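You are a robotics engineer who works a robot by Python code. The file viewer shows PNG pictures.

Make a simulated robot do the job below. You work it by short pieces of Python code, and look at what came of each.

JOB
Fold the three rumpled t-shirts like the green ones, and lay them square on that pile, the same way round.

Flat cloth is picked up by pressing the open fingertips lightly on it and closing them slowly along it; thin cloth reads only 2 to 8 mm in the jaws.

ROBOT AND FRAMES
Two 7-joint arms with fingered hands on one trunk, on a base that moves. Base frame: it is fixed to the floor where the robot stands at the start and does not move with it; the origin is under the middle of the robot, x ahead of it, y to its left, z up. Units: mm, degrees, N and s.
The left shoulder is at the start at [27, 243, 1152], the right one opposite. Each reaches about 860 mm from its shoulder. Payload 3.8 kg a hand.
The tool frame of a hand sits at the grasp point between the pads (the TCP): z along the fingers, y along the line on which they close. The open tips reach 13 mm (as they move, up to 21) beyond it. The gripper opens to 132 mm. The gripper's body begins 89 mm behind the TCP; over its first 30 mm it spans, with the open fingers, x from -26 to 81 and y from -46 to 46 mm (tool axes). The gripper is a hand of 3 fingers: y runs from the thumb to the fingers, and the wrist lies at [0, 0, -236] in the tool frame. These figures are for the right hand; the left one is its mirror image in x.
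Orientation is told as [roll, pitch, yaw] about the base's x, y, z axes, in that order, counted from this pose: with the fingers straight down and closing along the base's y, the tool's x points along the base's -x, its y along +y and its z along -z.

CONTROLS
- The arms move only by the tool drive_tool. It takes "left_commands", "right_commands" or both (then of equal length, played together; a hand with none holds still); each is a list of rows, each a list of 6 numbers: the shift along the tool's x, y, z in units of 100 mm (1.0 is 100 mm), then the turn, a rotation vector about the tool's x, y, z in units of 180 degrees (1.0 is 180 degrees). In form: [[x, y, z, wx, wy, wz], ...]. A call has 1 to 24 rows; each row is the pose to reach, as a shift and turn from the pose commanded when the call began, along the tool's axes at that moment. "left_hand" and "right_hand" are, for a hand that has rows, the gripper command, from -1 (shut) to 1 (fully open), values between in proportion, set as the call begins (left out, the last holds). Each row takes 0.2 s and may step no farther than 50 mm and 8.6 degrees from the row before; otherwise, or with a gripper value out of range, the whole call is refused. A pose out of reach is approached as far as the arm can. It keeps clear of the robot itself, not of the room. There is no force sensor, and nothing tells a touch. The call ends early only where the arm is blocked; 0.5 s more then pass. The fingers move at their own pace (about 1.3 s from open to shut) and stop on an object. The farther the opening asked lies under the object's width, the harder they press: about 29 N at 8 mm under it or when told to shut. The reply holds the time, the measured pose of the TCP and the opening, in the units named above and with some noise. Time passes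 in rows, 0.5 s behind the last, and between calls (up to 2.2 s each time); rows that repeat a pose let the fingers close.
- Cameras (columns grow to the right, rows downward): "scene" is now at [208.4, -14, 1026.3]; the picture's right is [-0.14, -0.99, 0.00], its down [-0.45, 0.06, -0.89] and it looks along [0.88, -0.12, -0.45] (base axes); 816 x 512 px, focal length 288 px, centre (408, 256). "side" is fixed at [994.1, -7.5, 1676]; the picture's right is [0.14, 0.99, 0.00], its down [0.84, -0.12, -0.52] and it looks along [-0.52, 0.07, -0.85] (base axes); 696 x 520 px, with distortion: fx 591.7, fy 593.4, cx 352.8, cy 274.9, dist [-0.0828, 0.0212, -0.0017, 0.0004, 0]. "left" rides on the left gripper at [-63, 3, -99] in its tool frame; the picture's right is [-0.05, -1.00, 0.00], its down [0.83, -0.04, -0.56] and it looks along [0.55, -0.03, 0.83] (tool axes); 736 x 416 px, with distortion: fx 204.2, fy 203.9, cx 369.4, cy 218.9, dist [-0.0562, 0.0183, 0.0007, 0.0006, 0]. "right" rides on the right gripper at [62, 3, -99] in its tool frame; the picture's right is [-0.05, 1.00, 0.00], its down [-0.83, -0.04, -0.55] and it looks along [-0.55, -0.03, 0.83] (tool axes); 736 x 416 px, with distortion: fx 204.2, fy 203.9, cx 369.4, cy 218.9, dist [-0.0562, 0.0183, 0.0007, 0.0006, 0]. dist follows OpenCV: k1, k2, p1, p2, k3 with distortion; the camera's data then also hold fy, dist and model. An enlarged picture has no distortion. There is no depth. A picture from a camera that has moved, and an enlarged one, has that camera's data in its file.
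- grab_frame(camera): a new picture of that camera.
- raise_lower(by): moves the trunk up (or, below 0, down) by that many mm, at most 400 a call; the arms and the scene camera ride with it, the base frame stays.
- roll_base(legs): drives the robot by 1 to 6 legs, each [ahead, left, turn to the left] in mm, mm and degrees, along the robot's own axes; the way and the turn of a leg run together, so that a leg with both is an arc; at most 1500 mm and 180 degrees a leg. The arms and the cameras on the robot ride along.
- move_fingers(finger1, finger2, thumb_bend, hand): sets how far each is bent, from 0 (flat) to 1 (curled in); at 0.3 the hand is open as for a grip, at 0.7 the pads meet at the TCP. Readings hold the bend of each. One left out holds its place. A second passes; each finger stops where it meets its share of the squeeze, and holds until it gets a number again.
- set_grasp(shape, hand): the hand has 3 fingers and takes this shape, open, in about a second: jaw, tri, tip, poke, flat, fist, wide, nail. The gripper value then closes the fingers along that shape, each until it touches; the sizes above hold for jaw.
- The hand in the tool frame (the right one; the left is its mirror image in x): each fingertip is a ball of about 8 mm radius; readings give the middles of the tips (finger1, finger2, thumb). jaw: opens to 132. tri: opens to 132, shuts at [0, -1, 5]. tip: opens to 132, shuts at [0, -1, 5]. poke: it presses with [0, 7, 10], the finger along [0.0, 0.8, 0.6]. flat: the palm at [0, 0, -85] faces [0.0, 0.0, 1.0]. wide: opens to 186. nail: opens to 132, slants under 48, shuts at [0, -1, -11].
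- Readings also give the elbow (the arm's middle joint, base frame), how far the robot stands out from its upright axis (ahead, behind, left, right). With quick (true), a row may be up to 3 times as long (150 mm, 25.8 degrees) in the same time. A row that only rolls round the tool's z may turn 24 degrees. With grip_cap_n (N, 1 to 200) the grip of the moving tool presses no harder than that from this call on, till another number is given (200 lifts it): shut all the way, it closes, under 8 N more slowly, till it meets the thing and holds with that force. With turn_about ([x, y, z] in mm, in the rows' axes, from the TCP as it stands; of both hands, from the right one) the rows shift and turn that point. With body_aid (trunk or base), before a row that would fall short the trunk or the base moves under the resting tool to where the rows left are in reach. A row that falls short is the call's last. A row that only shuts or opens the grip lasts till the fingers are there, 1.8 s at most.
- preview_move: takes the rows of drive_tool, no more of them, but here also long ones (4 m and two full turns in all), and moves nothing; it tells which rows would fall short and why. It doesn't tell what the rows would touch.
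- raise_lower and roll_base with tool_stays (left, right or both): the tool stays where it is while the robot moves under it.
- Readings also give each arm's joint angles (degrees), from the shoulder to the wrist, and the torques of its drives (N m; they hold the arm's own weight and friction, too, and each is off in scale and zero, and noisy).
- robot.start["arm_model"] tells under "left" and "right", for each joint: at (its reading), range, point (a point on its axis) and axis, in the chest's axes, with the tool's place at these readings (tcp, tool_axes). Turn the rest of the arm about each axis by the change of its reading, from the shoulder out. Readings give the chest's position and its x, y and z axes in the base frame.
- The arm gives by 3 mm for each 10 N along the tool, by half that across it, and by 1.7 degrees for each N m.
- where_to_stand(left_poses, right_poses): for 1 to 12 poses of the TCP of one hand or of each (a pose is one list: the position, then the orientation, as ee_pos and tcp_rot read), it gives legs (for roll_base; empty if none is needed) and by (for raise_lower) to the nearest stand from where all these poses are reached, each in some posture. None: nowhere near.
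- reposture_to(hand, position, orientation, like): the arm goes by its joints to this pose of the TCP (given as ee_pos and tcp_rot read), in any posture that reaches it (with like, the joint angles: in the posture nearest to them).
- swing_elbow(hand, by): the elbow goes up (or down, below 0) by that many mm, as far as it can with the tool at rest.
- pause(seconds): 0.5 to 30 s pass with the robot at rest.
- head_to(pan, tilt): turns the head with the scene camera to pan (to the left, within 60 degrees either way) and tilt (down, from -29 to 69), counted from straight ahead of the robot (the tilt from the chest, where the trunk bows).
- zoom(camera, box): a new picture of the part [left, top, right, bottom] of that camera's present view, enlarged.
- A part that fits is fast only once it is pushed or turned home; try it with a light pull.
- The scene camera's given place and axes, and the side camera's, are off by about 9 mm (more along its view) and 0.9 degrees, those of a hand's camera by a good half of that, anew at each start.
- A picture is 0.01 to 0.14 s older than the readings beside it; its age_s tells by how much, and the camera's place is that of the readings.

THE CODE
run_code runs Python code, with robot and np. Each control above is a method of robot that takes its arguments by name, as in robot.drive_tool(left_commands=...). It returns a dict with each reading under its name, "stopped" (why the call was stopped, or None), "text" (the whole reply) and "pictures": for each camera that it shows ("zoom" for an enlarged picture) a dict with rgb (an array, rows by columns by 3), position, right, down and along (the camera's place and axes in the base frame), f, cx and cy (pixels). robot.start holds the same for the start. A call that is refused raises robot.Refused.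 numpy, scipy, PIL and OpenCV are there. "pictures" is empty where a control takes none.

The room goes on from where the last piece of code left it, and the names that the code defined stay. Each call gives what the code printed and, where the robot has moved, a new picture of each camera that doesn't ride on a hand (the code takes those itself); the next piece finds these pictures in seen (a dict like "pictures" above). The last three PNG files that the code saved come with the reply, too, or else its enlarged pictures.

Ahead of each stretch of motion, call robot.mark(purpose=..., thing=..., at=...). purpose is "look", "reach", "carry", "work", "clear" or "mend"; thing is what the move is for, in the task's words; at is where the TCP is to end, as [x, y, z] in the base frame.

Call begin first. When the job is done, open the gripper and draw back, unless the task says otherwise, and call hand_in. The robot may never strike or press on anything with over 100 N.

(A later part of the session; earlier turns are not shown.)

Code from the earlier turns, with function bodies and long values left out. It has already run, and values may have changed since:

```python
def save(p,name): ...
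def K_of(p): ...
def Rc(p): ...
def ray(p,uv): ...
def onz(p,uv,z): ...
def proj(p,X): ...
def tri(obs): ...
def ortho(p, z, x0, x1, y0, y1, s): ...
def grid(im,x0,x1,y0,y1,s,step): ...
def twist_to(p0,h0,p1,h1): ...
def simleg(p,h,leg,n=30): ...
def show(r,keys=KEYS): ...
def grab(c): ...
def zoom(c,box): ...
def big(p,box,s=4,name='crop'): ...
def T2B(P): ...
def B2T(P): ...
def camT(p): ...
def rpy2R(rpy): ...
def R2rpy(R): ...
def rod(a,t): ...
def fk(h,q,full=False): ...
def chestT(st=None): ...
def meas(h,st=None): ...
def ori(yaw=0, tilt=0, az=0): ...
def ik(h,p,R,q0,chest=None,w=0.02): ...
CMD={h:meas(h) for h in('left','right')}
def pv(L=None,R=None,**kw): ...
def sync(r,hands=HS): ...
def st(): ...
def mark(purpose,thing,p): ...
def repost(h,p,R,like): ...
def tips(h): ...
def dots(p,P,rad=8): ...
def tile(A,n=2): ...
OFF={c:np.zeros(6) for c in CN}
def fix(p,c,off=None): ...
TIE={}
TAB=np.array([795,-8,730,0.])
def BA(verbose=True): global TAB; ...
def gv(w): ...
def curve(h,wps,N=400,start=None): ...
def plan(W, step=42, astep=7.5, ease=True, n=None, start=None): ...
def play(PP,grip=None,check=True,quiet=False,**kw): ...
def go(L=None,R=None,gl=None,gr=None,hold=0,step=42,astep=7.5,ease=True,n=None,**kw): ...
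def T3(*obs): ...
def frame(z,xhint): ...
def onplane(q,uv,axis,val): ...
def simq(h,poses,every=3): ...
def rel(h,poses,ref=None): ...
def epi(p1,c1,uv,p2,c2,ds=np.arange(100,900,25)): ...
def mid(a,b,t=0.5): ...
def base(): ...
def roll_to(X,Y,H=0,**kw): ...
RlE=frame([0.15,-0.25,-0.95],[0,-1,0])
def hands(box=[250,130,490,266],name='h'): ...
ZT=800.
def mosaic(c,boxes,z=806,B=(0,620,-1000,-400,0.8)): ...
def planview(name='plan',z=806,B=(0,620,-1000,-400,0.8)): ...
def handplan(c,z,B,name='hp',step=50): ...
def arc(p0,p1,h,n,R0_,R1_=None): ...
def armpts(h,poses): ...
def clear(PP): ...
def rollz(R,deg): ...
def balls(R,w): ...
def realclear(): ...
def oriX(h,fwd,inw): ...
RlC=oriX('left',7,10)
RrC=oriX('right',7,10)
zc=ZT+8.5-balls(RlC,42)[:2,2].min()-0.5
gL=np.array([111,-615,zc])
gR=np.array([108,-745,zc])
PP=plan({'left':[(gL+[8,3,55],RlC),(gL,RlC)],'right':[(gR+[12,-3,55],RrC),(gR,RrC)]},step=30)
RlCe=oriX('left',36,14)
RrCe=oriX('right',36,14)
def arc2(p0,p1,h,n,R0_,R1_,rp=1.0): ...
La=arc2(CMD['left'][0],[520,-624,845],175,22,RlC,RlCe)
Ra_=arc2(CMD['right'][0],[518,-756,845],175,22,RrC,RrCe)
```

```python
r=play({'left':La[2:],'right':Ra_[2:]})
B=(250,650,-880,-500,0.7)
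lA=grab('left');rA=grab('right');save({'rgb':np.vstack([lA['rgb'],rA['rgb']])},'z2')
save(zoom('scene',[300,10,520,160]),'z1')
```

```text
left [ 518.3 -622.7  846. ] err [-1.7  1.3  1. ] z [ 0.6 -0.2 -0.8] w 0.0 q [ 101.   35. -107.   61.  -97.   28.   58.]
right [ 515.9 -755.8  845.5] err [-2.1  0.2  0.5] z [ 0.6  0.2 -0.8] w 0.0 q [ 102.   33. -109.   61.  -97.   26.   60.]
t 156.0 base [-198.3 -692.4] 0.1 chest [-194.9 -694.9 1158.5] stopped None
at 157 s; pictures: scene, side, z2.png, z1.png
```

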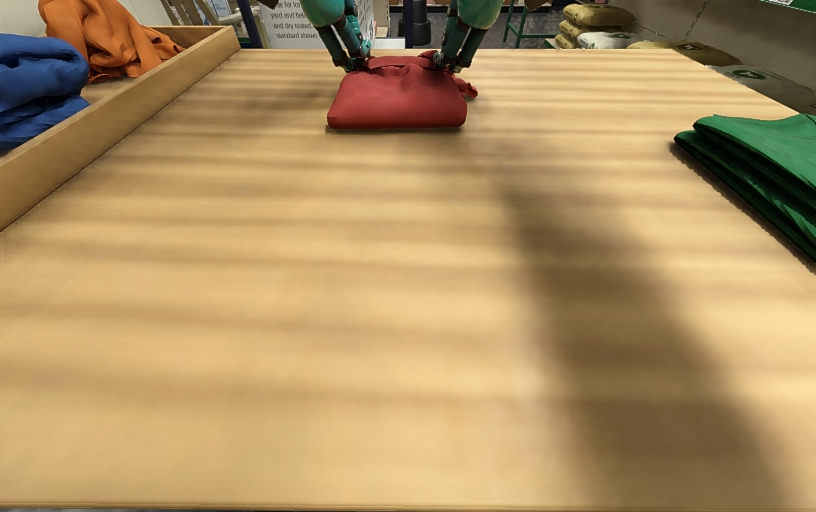

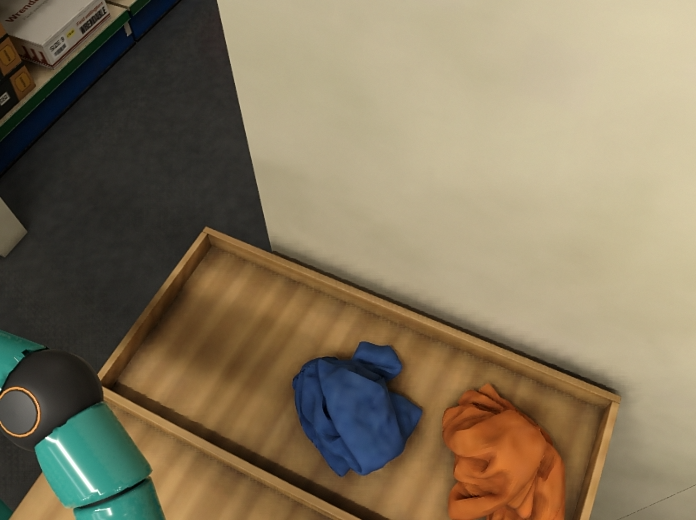

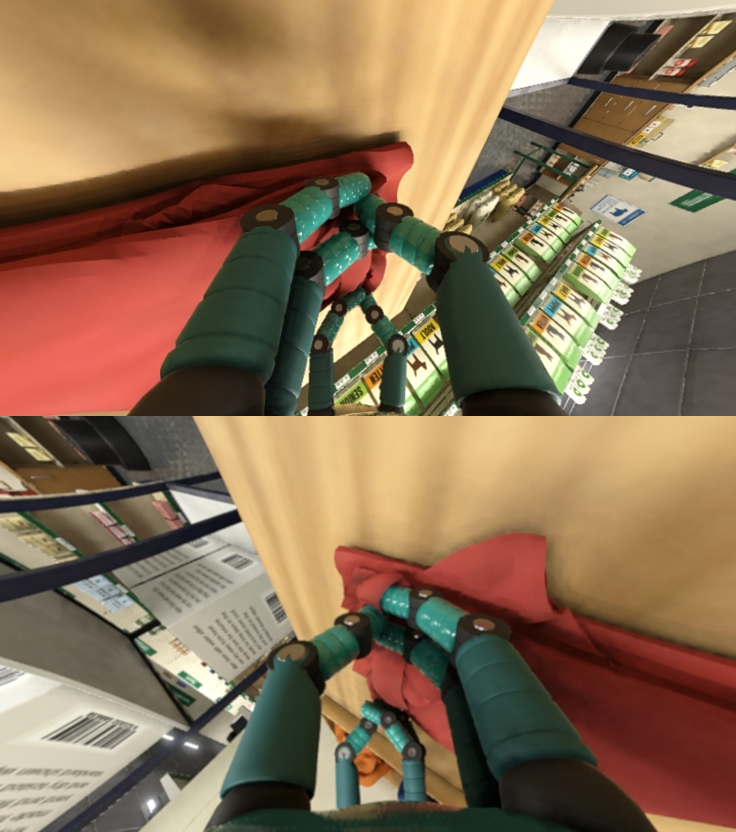

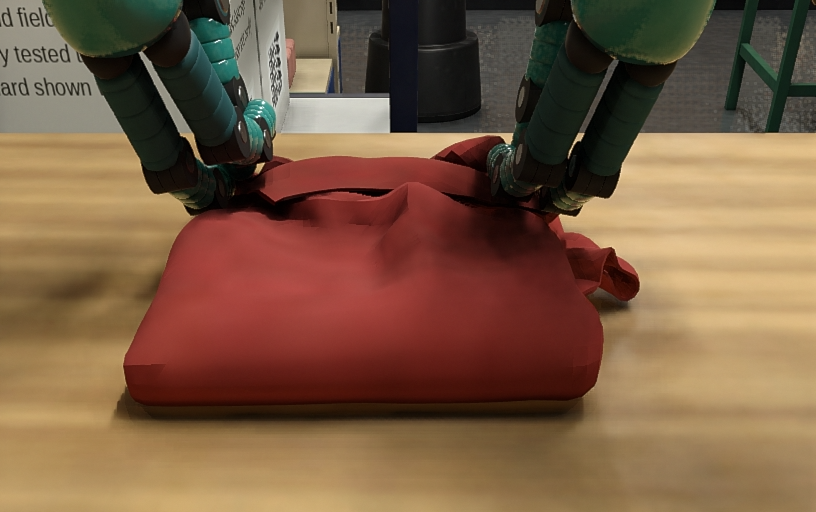

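```python
a=zoom('right',[320,90,680,294]);b=zoom('left',[80,110,440,314]);save({'rgb':np.vstack([a['rgb'],b['rgb']])},'z1')
B=(280,620,-880,-520,0.6)
a=handplan('left',808,B,None);b=handplan('right',808,B,None);save({'rgb':np.hstack([a,b])},'hp')
print(onz(fix(zoom('scene',[300,10,520,160]),'scene'),[(140,405),(585,400)],808))
```

```text
[[ 360.5 -595.5  808. ]
 [ 363.2 -765.6  808. ]]
at 157 s; pictures: z1.png, hp.png
```

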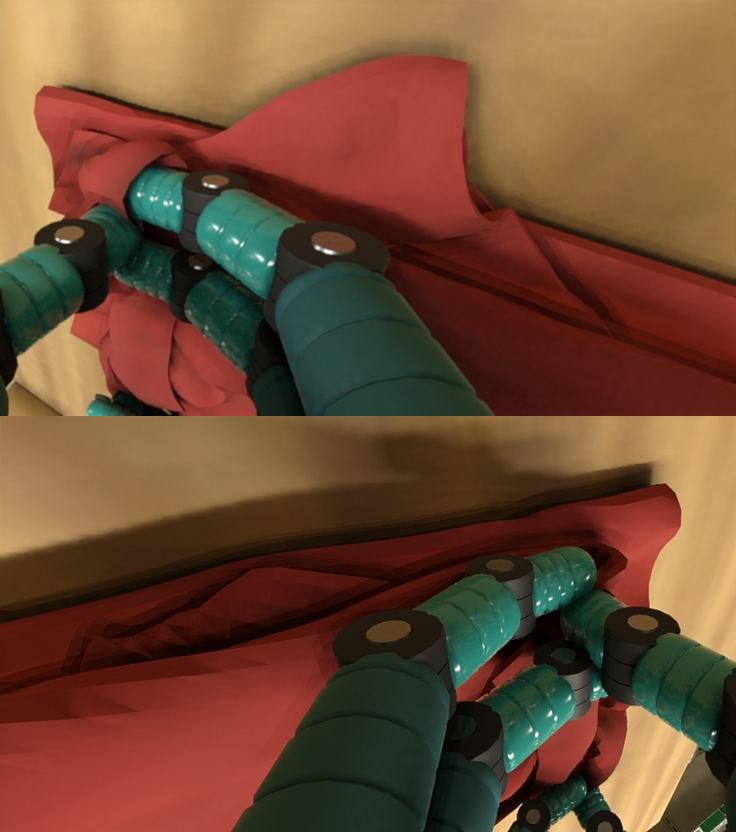

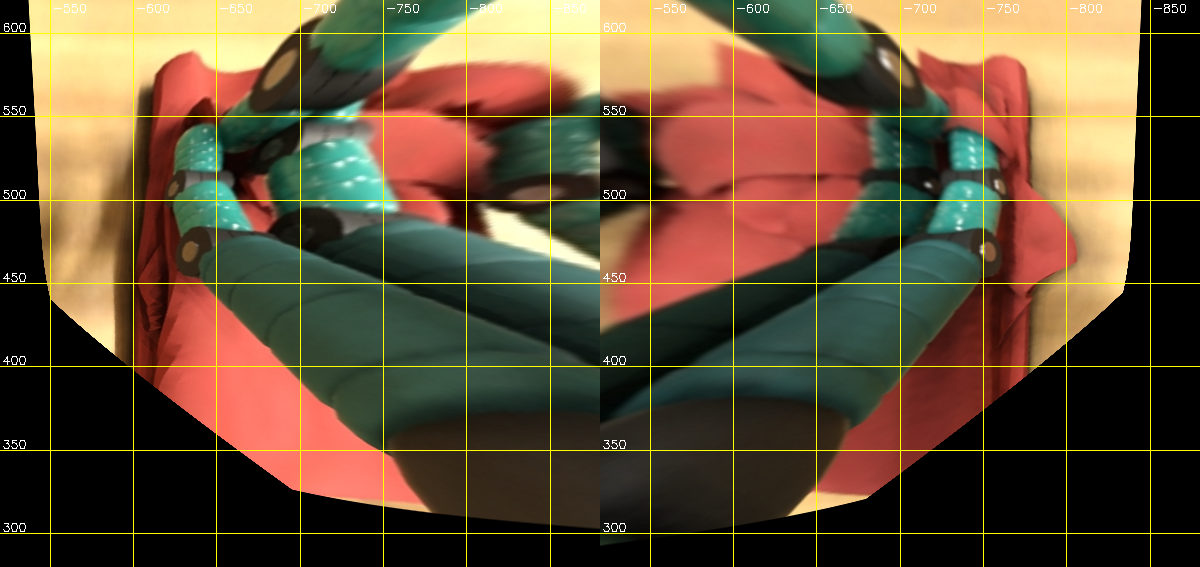

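```python
mark('mend','red t-shirt',[45,-615,826])
Lb=arc2(CMD['left'][0],[129,-615,826],180,20,RlCe,RlC);Rb_=arc2(CMD['right'][0],[126,-747,826],180,20,RrCe,RrC)
r=play({'left':Lb[:10],'right':Rb_[:10]},quiet=True)
b0=base();r=roll_to(b0[0]-85,b0[1],b0[2])
r=go(L=[([150,-615,965],mid(RlCe,RlC,.7)),([80,-615,885],mid(RlCe,RlC,.9)),([42,-615,827],RlC)],R=[([148,-748,965],mid(RrCe,RrC,.7)),([78,-748,885],mid(RrCe,RrC,.9)),([40,-748,827],RrC)],step=26)
save(zoom('scene',[260,40,560,330]),'z1')
```

```text
[]
left [ 242.4 -618.5 1015.7] err [0. 0. 0.] z [ 0.4 -0.2 -0.9] w 0.0 q [ 126.   59. -106.  108.  -85.   50.   73.]
right [ 237.4 -749.2 1015.7] err [0. 0. 0.] z [ 0.4  0.2 -0.9] w 0.0 q [ 128.   55. -107.  107.  -85.   50.   75.]
t 161.6 base [-284.9 -697.4] 0.1 chest [-280.3 -695.2 1161. ] stopped None
left [  38.8 -615.6  827.8] err [-3.2 -0.6  0.8] z [ 0.1 -0.2 -1. ] w 0.0 q [ 109.   51. -114.  134. -120.   48.  115.]
right [  38.8 -750.3  826.3] err [-1.2 -2.3 -0.7] z [ 0.1  0.2 -1. ] w 0.0 q [ 111.   45. -114.  132. -118.   48.  118.]
t 164.9 base [-285.1 -697.4] 0.1 chest [-282.4 -695.6 1160.9] stopped None
at 165 s; pictures: scene, side, z1.png
```

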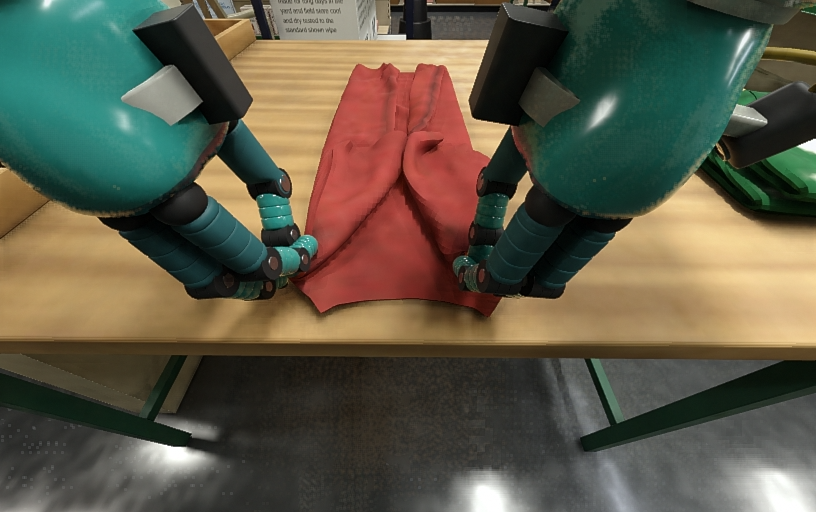

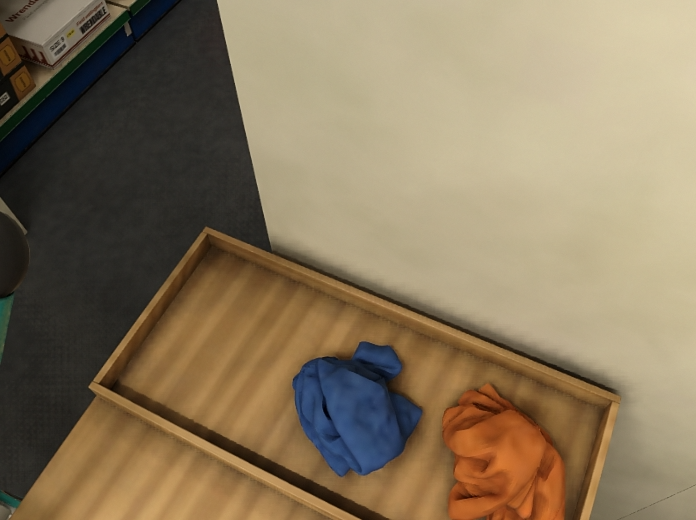

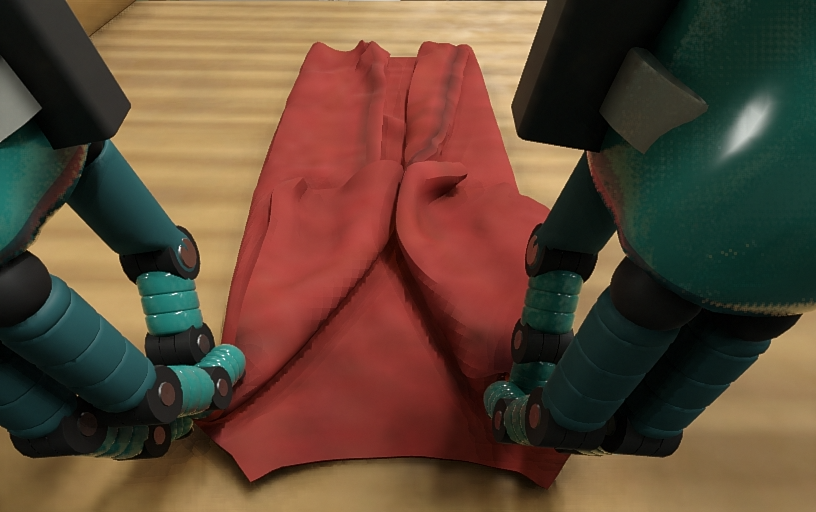

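```python
mark('clear','red t-shirt',[60,-580,900])
r=go(L=[([40,-614,829],None)],R=[([38,-749,829],None)],gl=26,gr=26,hold=1,check=False,quiet=True)
mark('reach','red t-shirt sleeve ends',[160,-590,830])
Lw=[([44,-606,875],RlC),([190,-570,950],ori(0,14,-50))];Rw=[([42,-757,875],RrC),([190,-805,950],ori(180,14,50))]
r=go(L=Lw,R=Rw,gl=36,gr=36)
B=(-20,520,-880,-520,0.7)
a=handplan('left',815,B,None);b=handplan('right',815,B,None);c=mosaic('scene',[[200,30,620,340]],812,B);save({'rgb':np.hstack([a,b,c])},'hp')
save(zoom('scene',[270,100,540,330]),'z1')
```

```text
left [ 189.6 -569.6  949.2] err [-0.4  0.4 -0.8] z [ 0.1 -0.2 -1. ] w 35.6 q [ 120.   63. -110.  112.  -78.   50.  -24.]
right [ 190.4 -804.3  950.6] err [0.4 0.7 0.6] z [ 0.2  0.2 -1. ] w 36.2 q [ 122.   60. -112.  111.  -77.   49.  -21.]
t 169.6 base [-285.1 -697.4] 0.1 chest [-283.6 -694.1 1164.4] stopped None
at 170 s; pictures: scene, side, hp.png, z1.png
```

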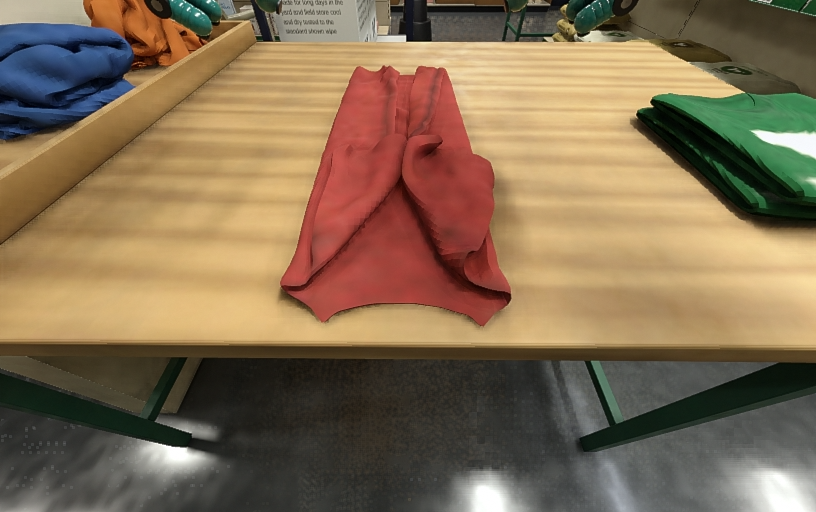

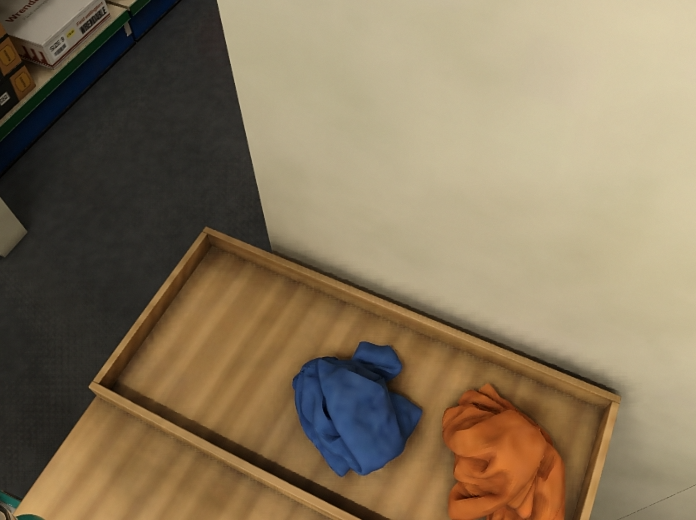

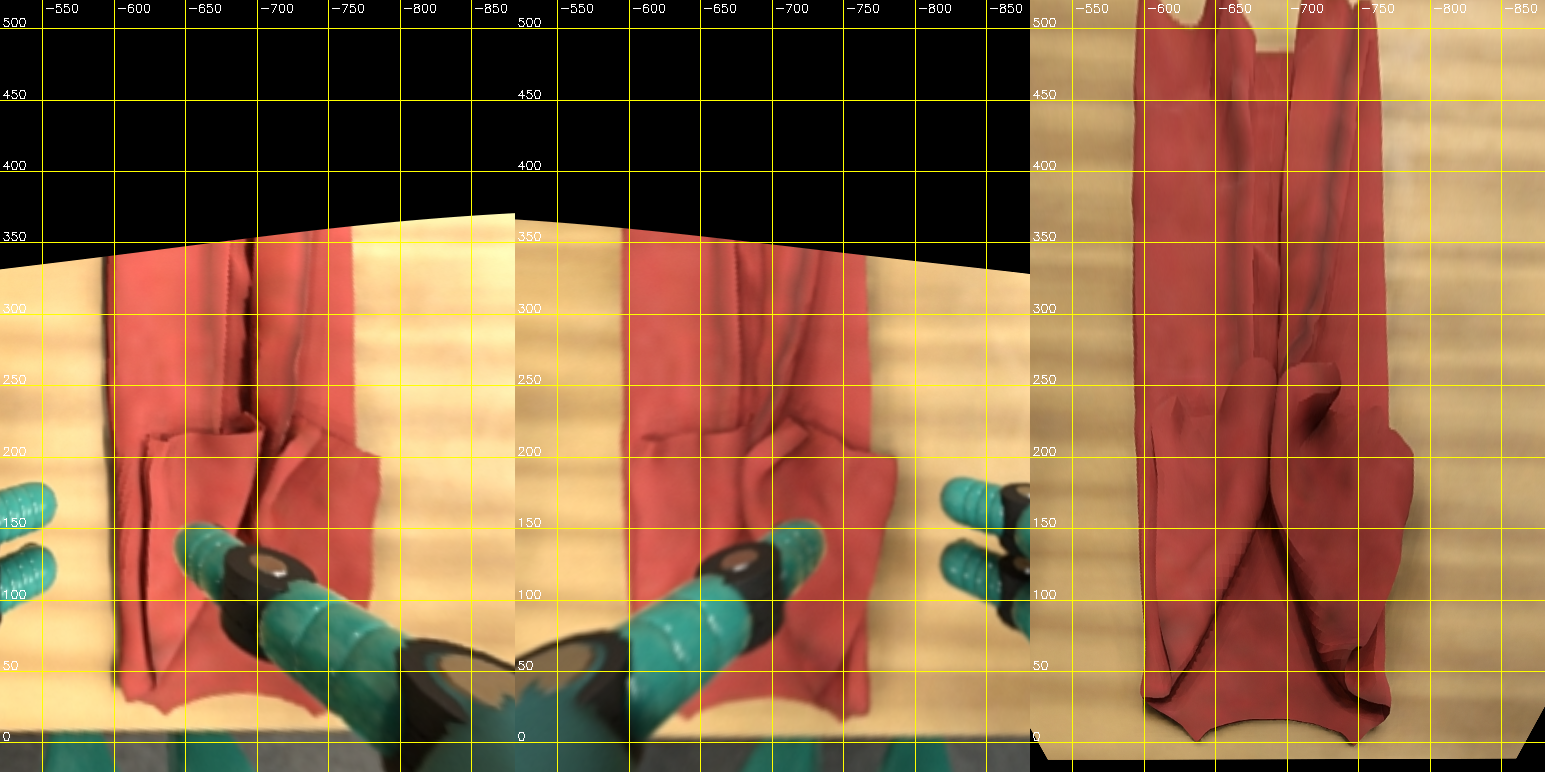

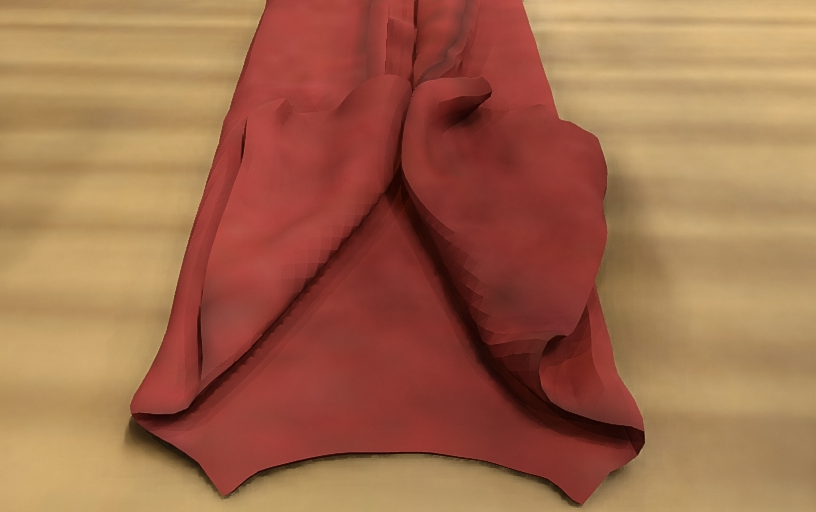

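```python
def P2I(p,c,X): return proj(fix(p,c),X)[0]
def zoomat(c,X,w=None):
    p=grab(c);u=P2I(p,c,X);H,W=p['rgb'].shape[:2];w=w or W/6+0.5;h=w*H/W
    l=np.clip(u[0]-w/2,0,W-w);t=np.clip(u[1]-h/2,0,H-h);return zoom(c,[l,t,l+w,t+h])
X0=[190,-775,815]
a=zoomat('left',X0);b=zoomat('right',X0);c=zoomat('scene',X0)
save({'rgb':np.hstack([a['rgb'],b['rgb']])},'a');save(c,'b')
```

```text
at 170 s; pictures: a.png, b.png
```

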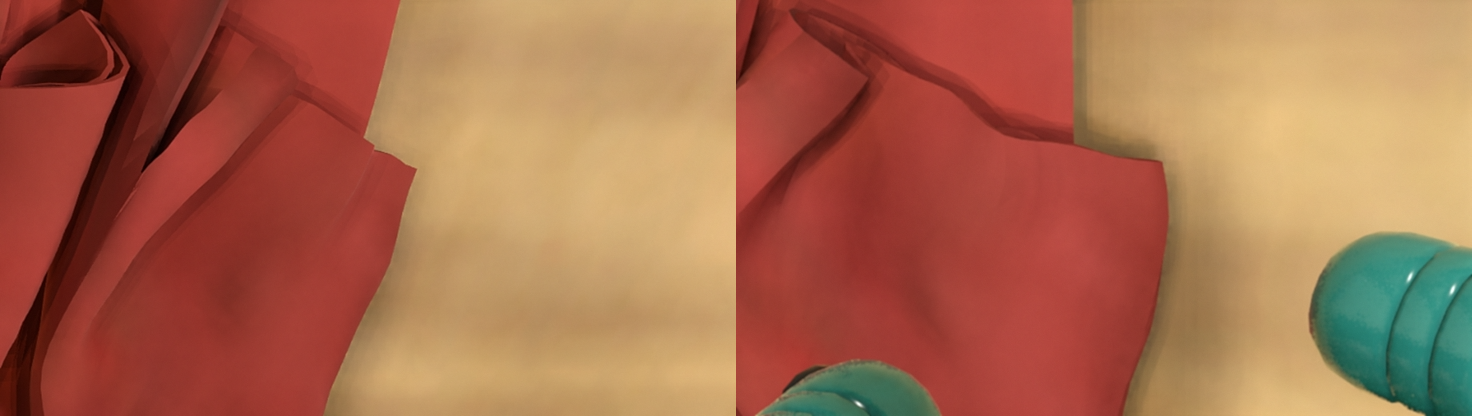

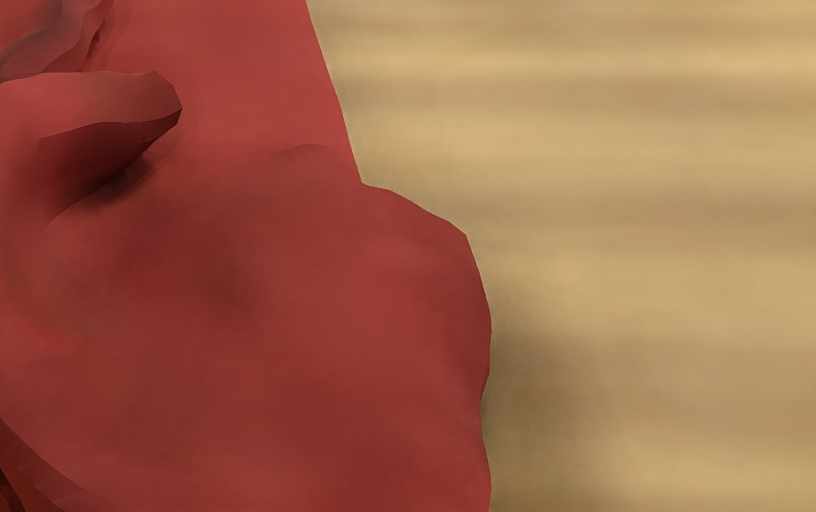

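```python
TIE['slv']=[(a,'left',(417,169),2),(b,'right',(426,162),2),(c,'scene',(466,235),3)]
s=BA(False);print(TAB,{k:v.round(1).tolist() for k,v in OFF.items()})
Cn,e=T3((a,'left',(417,169)),(b,'right',(426,162)),(c,'scene',(466,235)));print(Cn,e)
RrU=ori(180,25,90);bl=balls(RrU,24);print(bl)
g=np.array([Cn[0]-20,Cn[1]+5,0]);g[2]=ZT+9-bl[:2,2].min();print(g,g+bl)
mark('mend','red t-shirt right sleeve',g)
r=go(R=[(g+[0,-8,40],RrU),(g,RrU)],gr=24,step=24)
a=zoom('right',[250,130,490,266])
r=go(R=[(g+[0,3,-2],RrU)],gr=0,n=2,hold=3,check=False,grip_cap_n=7)
b=zoom('right',[250,130,490,266]);save({'rgb':np.hstack([a['rgb'],b['rgb']])},'h')
```

```text
[799.2  -1.7 752.7   4.9] {'scene': [2.3, 1.5, 4.2, 0.4, -0.3, 0.1], 'side': [-1.6, -0.4, -6.8, -0.5, -0.3, 0.3], 'left': [-0.2, 5.1, 1.5, 0.6, -0.1, 0.0], 'right': [-7.0, 3.4, -3.7, -0.8, -0.4, -0.5]}
[ 199.6 -787.8  814.3] [1.6, 1.4, 1.4]
[[ 12.  -16.  -13. ]
 [-12.  -16.  -13. ]
 [  0.   20.7   5.2]]
[ 179.6 -782.8  822. ] [[ 191.6 -798.8  809. ]
 [ 167.6 -798.8  809. ]
 [ 179.6 -762.   827.2]]
left [ 189.8 -570.1  949.3] err [-0.2 -0.1 -0.7] z [ 0.2 -0.2 -1. ] w 35.6 q [ 123.   63. -111.  112.  -77.   50.  -23.]
right [ 178.5 -782.7  822.8] err [-1.2  0.1  0.8] z [ 0.   0.4 -0.9] w 23.8 q [ 102.   56. -108.  101.  -69.   35.  -40.]
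t 171.5 base [-285.1 -697.4] 0.1 chest [-282.2 -694.5 1160. ] stopped None
left [ 189.7 -570.1  949.1] err [-0.3 -0.1 -0.9] z [ 0.2 -0.2 -1. ] w 35.6 q [ 123.   63. -111.  112.  -77.   50.  -23.]
right [ 179.6 -779.4  820.2] err [-0.   0.4  0.2] z [ 0.   0.4 -0.9] w 0.3 q [ 101.   56. -108.  101.  -69.   35.  -39.]
t 172.9 base [-285.1 -697.4] 0.1 chest [-282.3 -694.4 1160. ] stopped None
at 173 s; pictures: scene, side, h.png
```

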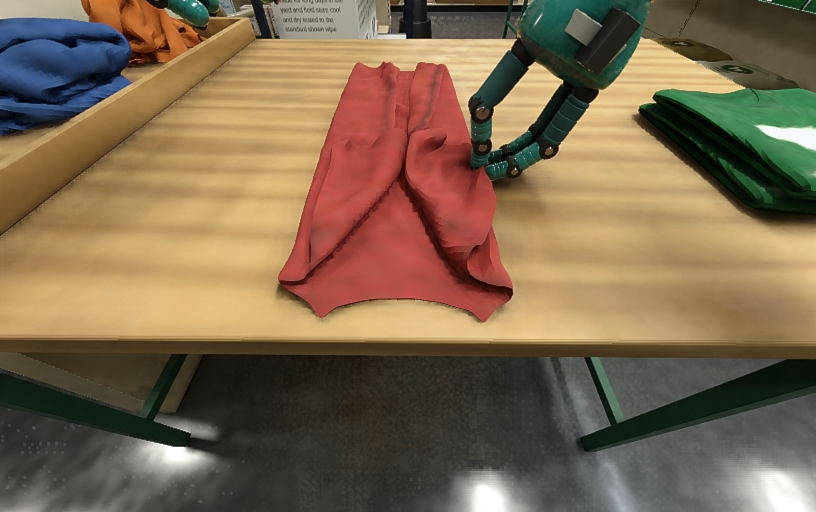

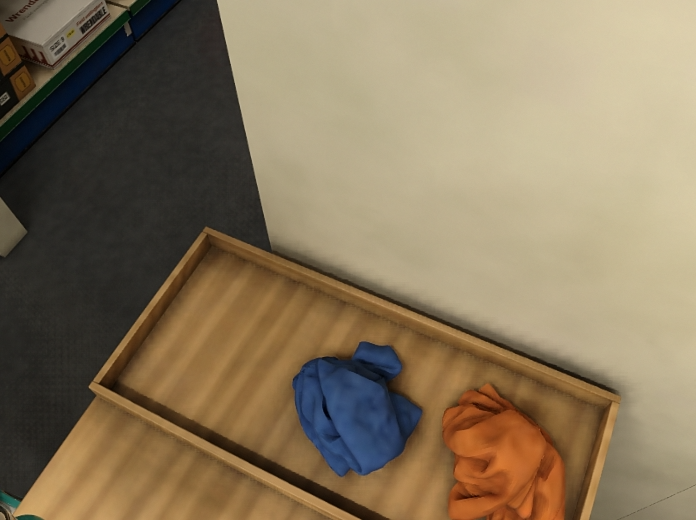

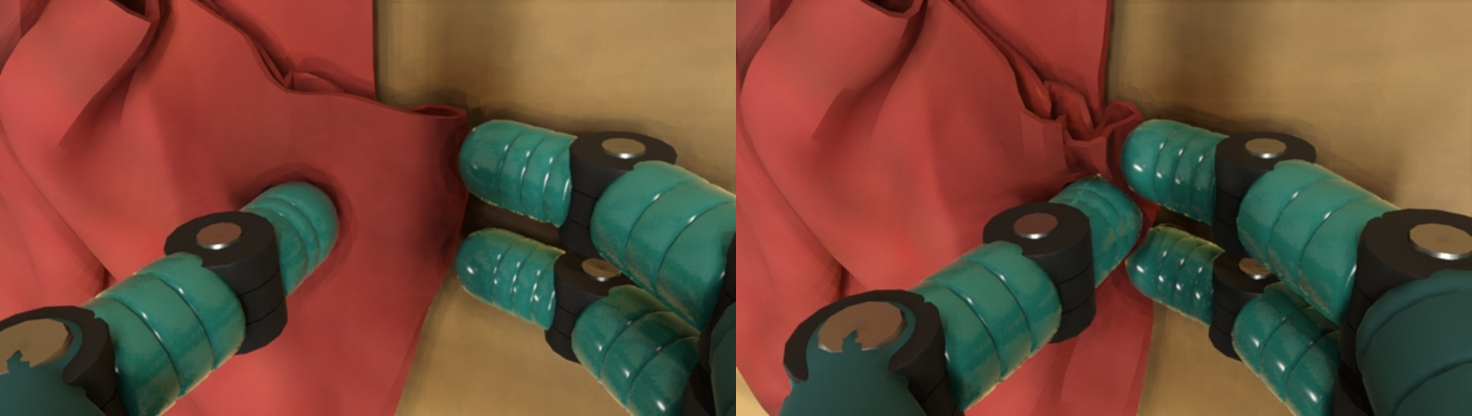

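```python
Ra_=arc2(CMD['right'][0],[128,-634,838],58,13,RrU,ori(180,5,90))
La=plan({'left':[([340,-545,950],oriX('left',5,15))]},n=13)['left']
clear({'left':La,'right':Ra_})
mark('mend','red t-shirt right sleeve',[128,-634,838])
r=play({'left':La,'right':Ra_},{'right':0},grip_cap_n=200)
save(zoom('scene',[270,100,540,330]),'z1')
```

```text
arm axis distance [238, 230, 221, 211, 203, 190, 178, 169, 164, 163, 166, 172, 176]
left [ 338.  -544.3  951.3] err [-2.   0.7  1.3] z [ 0.1 -0.3 -1. ] w 35.6 q [ 114.   48. -111.   64.  -48.   60.   25.]
right [ 127.4 -634.4  837.8] err [-0.6 -0.4 -0.2] z [ 0.   0.1 -1. ] w 0.3 q [ 118.   23. -112.   93.  -73.   48.   -5.]
t 176.6 base [-285.1 -697.4] 0.1 chest [-282.7 -695.2 1161.8] stopped None
at 177 s; pictures: scene, side, z1.png
```

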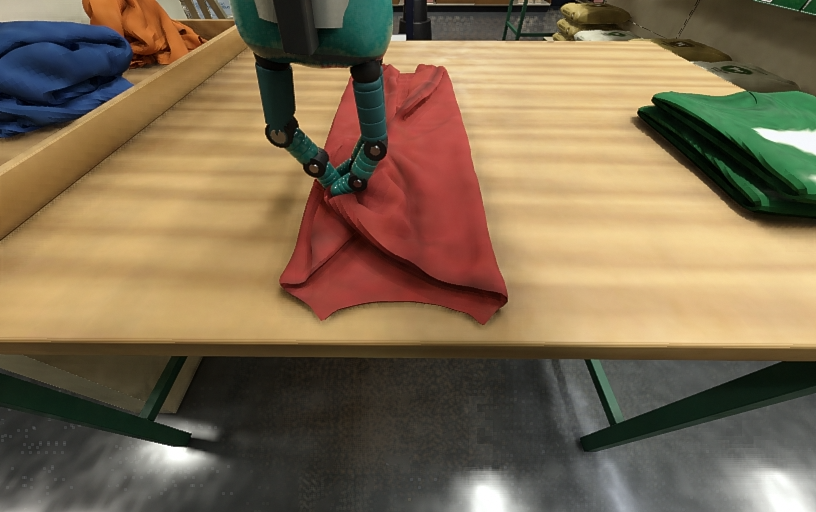

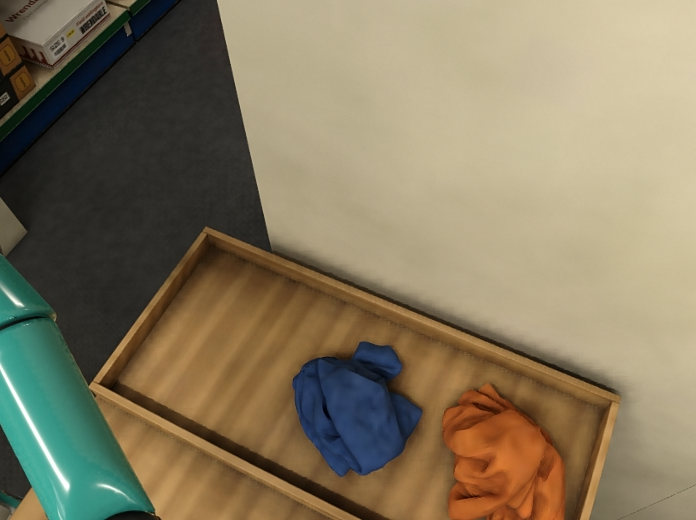

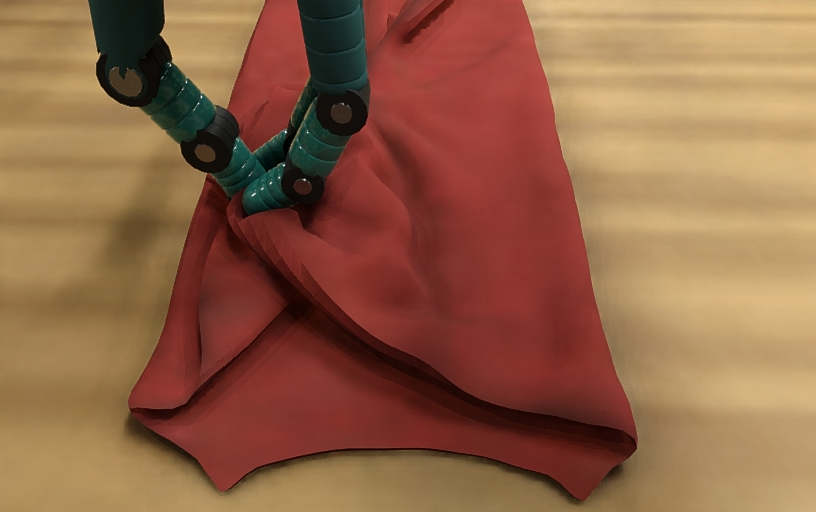

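```python
mark('clear','red t-shirt right sleeve',[130,-632,890])
r=go(R=[([128,-626,839],None)],gr=24,hold=1,check=False,quiet=True)
mark('reach','red t-shirt hem',[470,-620,820])
RlC=oriX('left',5,15);RrC=oriX('right',5,15)
PP=plan({'left':[([338,-560,940],RlC),([335,-580,925],RlC),([335,-600,910],RlC)],'right':[([128,-630,880],CMD['right'][1]),([220,-740,920],mid(CMD['right'][1],RrC)),([335,-765,910],RrC)]});clear(PP)
r=play(PP,{'left':36,'right':36},quiet=True)
r=roll_to(-155,-685,0)
B=(380,560,-820,-540,0.5)
a=handplan('left',810,B,None,20);b=handplan('right',810,B,None,20);save({'rgb':np.hstack([a,b])},'hp')
lA=grab('left');rA=grab('right');save({'rgb':np.vstack([lA['rgb'],rA['rgb']])},'z2')
```

```text
arm axis distance [168, 169, 177, 190, 206, 203, 199, 193, 186, 180, 175, 170, 166, 165]
[]
left [ 464.8 -590.6  911. ] err [0. 0. 0.] z [ 0.1 -0.3 -1. ] w 35.6 q [ 111.   40. -111.   63.  -50.   55.   30.]
right [ 465.6 -755.9  910.9] err [0. 0. 0.] z [ 0.1  0.3 -1. ] w 37.0 q [ 112.   37. -113.   60.  -48.   55.   31.]
t 182.8 base [-156.6 -681.6] 0.1 chest [-152.3 -683.5 1163. ] stopped None
at 183 s; pictures: scene, side, hp.png, z2.png
```

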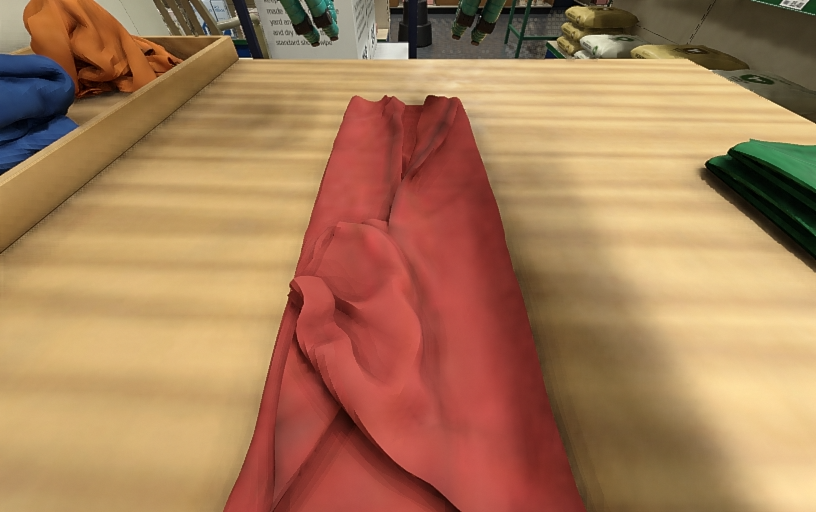

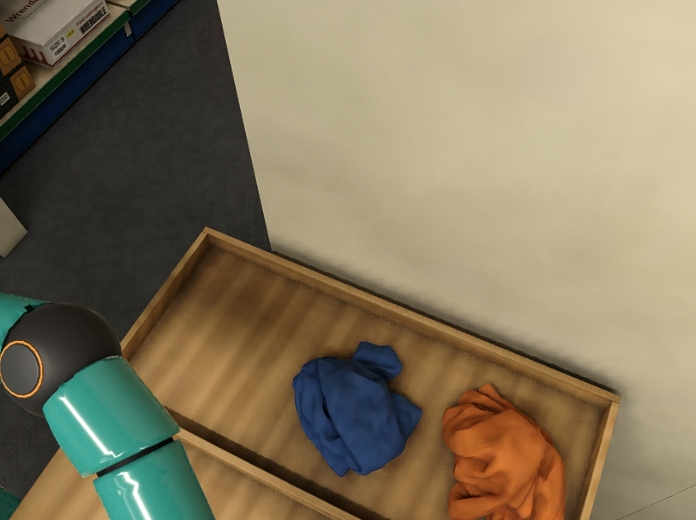

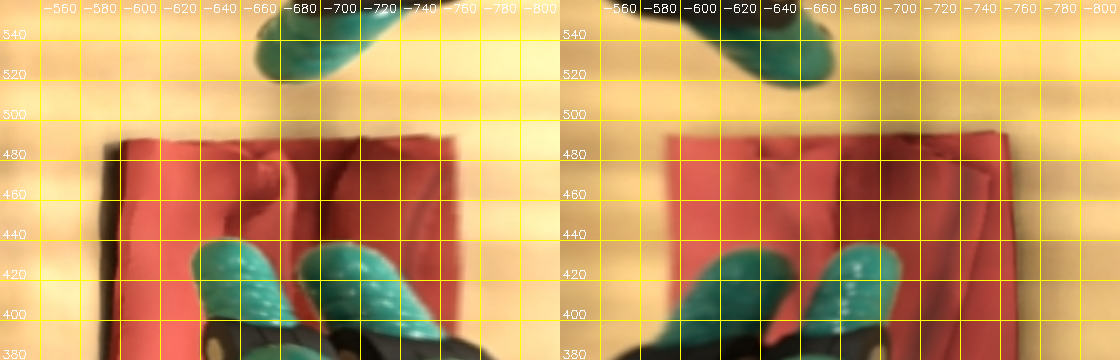

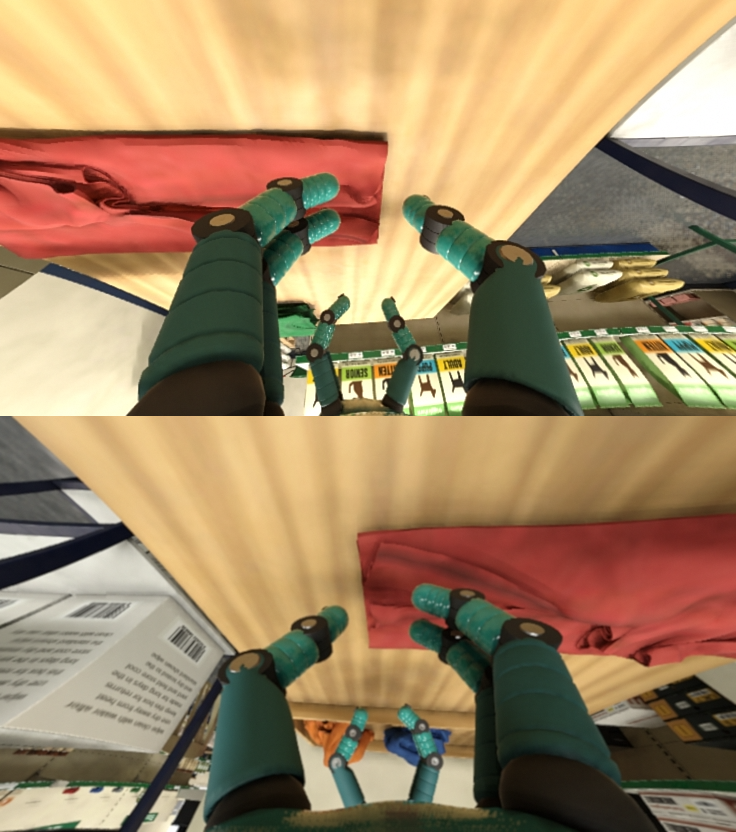

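```python
def camAt(h,p,R):
    ref=grab(h);pm,Rm=meas(h);q=fix(ref,h);T=R@Rm.T;o=dict(q);o['position']=np.array(p)+T@(q['position']-pm)
    for k in('right','down','along'): o[k]=T@q[k]
    return o
qq=camAt('left',[118.4,-421.4,829.3],RlE)
for uv in[(133,335),(120,300),(60,268),(215,245),(195,275),(150,320),(130,380)]:
    print(uv,onplane(qq,uv,1,-674)-[-249,-674,0],onplane(qq,uv,1,-590)-[-249,-674,0])
for f,i in[(0,8),(3,10),(5,10),(7,8)]:
    print(f,i);pv([([479,-620,817],oriX('left',f,i))],[([479,-740,817],oriX('right',f,i))])
```

```text
(133, 335) [ 41.9   0.  796.8] [119.9  84.  824.7]
(120, 300) [ -8.2   0.  740.9] [ 82.4  84.  782.8]
(60, 268) [-136.1    0.   667.6] [-13.5  84.  728. ]
(215, 245) [101.4   0.  646.6] [164.4  84.  712.3]
(195, 275) [ 88.9   0.  709.2] [155.   84.  759.1]
(150, 320) [ 53.4   0.  778.7] [128.4  84.  811.1]
(130, 380) [ 70.7   0.  850.2] [141.4  84.  864.7]
0 8
every row is in reach
3 10
every row is in reach
5 10
every row is in reach
7 8
every row is in reach
at 183 s; pictures: scene, side
```

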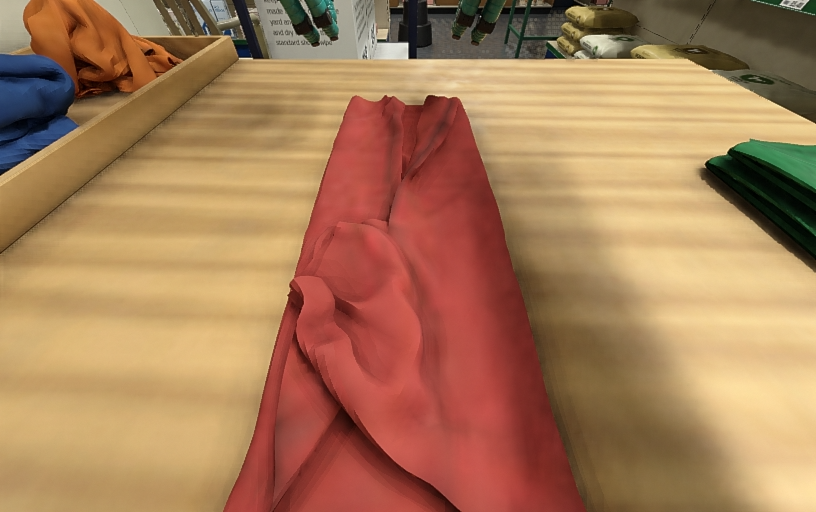

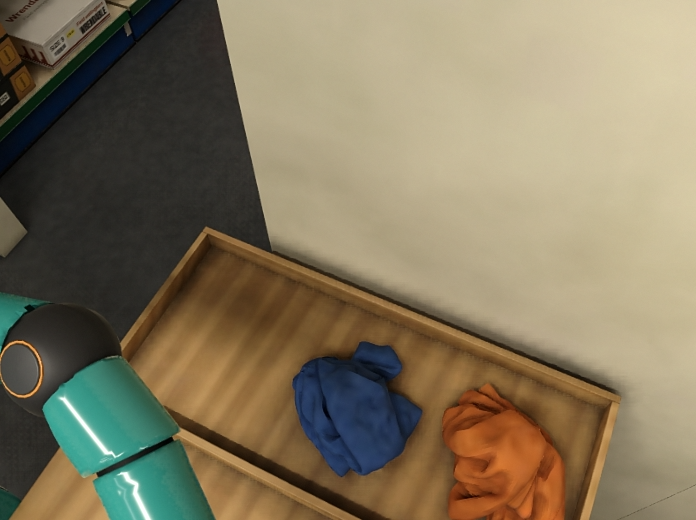

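```python
RlC=oriX('left',-2,7);RrC=oriX('right',-2,7)
gL=np.array([479,-620,816.5]);gR=np.array([480,-740,816.5])
r=go(L=[(gL+[-2,2,35],RlC),(gL,RlC)],R=[(gR+[-2,-2,35],RrC),(gR,RrC)],gl=32,gr=32,step=22,astep=5)
a,b=hands()
r=go(L=[(gL+[-10,0,1],None)],R=[(gR+[-10,0,1],None)],gl=0,gr=0,n=3,hold=3,check=False,grip_cap_n=7)
c,d=hands();save({'rgb':tile([x['rgb'] for x in(a,b,c,d)])},'h')
```

```text
Traceback (most recent call last):
  File "code81", line 4, in <module>
    r=go(L=[(gL+[-2,2,35],RlC),(gL,RlC)],R=[(gR+[-2,-2,35],RrC),(gR,RrC)],gl=32,gr=32,step=22,astep=5)
  File "code18", line 53, in go
    return play(PP,g,**kw)
  File "code18", line 30, in play
    if 'fall short' in t: raise RuntimeError(t)
                          ^^^^^^^^^^^^^^^^^^^^^
RuntimeError: right hand would fall short: row 5, 6 (row 5: the arm is stretched; short by 8.0 mm and 0.0 degrees; the last pose is in reach with the trunk moved by -100.0 mm; with body_aid the robot looks for a place from which the rows are in reach)
left fingertips at the last pose, as now bent (base frame): [[1108.0, -140.0, 810.0], [1128.0, -153.0, 813.0], [1147.0, -102.0, 810.0]]
right fingertips at the last pose, as now bent (base frame): [[1228.0, -217.0, 811.0], [1208.0, -204.0, 814.0], [1247.0, -166.0, 811.0]]
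at 183 s; pictures: scene, side
```

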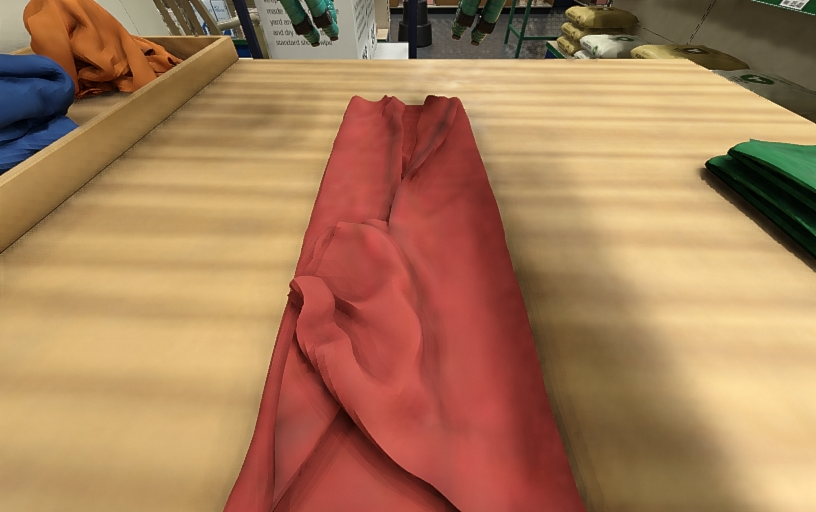

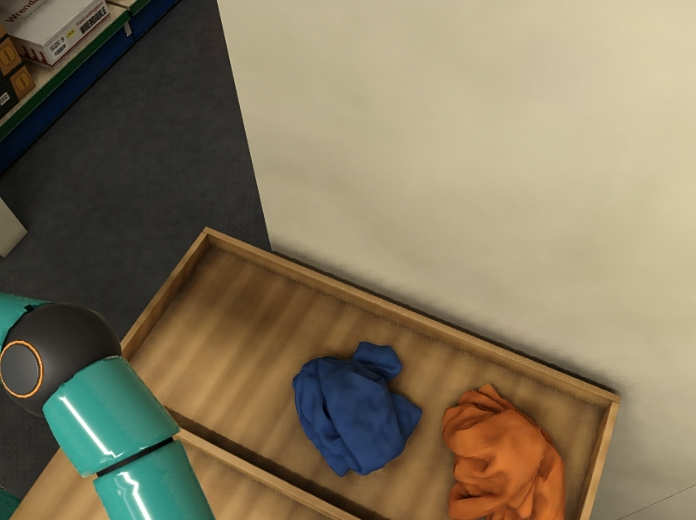

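```python
RlC=oriX('left',2,9);RrC=oriX('right',2,9)
gL=np.array([478,-620,816.5]);gR=np.array([479,-740,816.5])
r=go(L=[(gL+[-2,2,35],RlC),(gL,RlC)],R=[(gR+[-2,-2,35],RrC),(gR,RrC)],gl=32,gr=32,step=22,astep=5)
a,b=hands()
r=go(L=[(gL+[-8,0,1],None)],R=[(gR+[-8,0,1],None)],gl=0,gr=0,n=3,hold=3,check=False,grip_cap_n=7)
c,d=hands();save({'rgb':tile([x['rgb'] for x in(a,b,c,d)])},'h')
```

```text
left [ 478.2 -619.2  817.6] err [0.2 0.8 1.1] z [ 0.  -0.2 -1. ] w 33.0 q [ 101.   22. -111.   37.  -50.   61.   26.]
right [ 480.8 -740.9  819.4] err [ 1.8 -0.9  2.9] z [ 0.   0.2 -1. ] w 33.1 q [ 101.   19. -113.   33.  -48.   63.   24.]
t 184.6 base [-156.4 -681.6] 0.1 chest [-153.  -683.4 1163.3] stopped None
left [ 469.1 -619.3  818.3] err [-0.9  0.7  0.8] z [ 0.  -0.2 -1. ] w 0.0 q [ 103.   24. -112.   43.  -51.   59.   29.]
right [ 472.5 -741.4  820.1] err [ 1.5 -1.4  2.6] z [ 0.   0.2 -1. ] w 0.0 q [ 103.   22. -114.   40.  -49.   60.   28.]
t 186.3 base [-156.3 -681.6] 0.1 chest [-152.5 -683.5 1163. ] stopped None
at 186 s; pictures: scene, side, h.png
```

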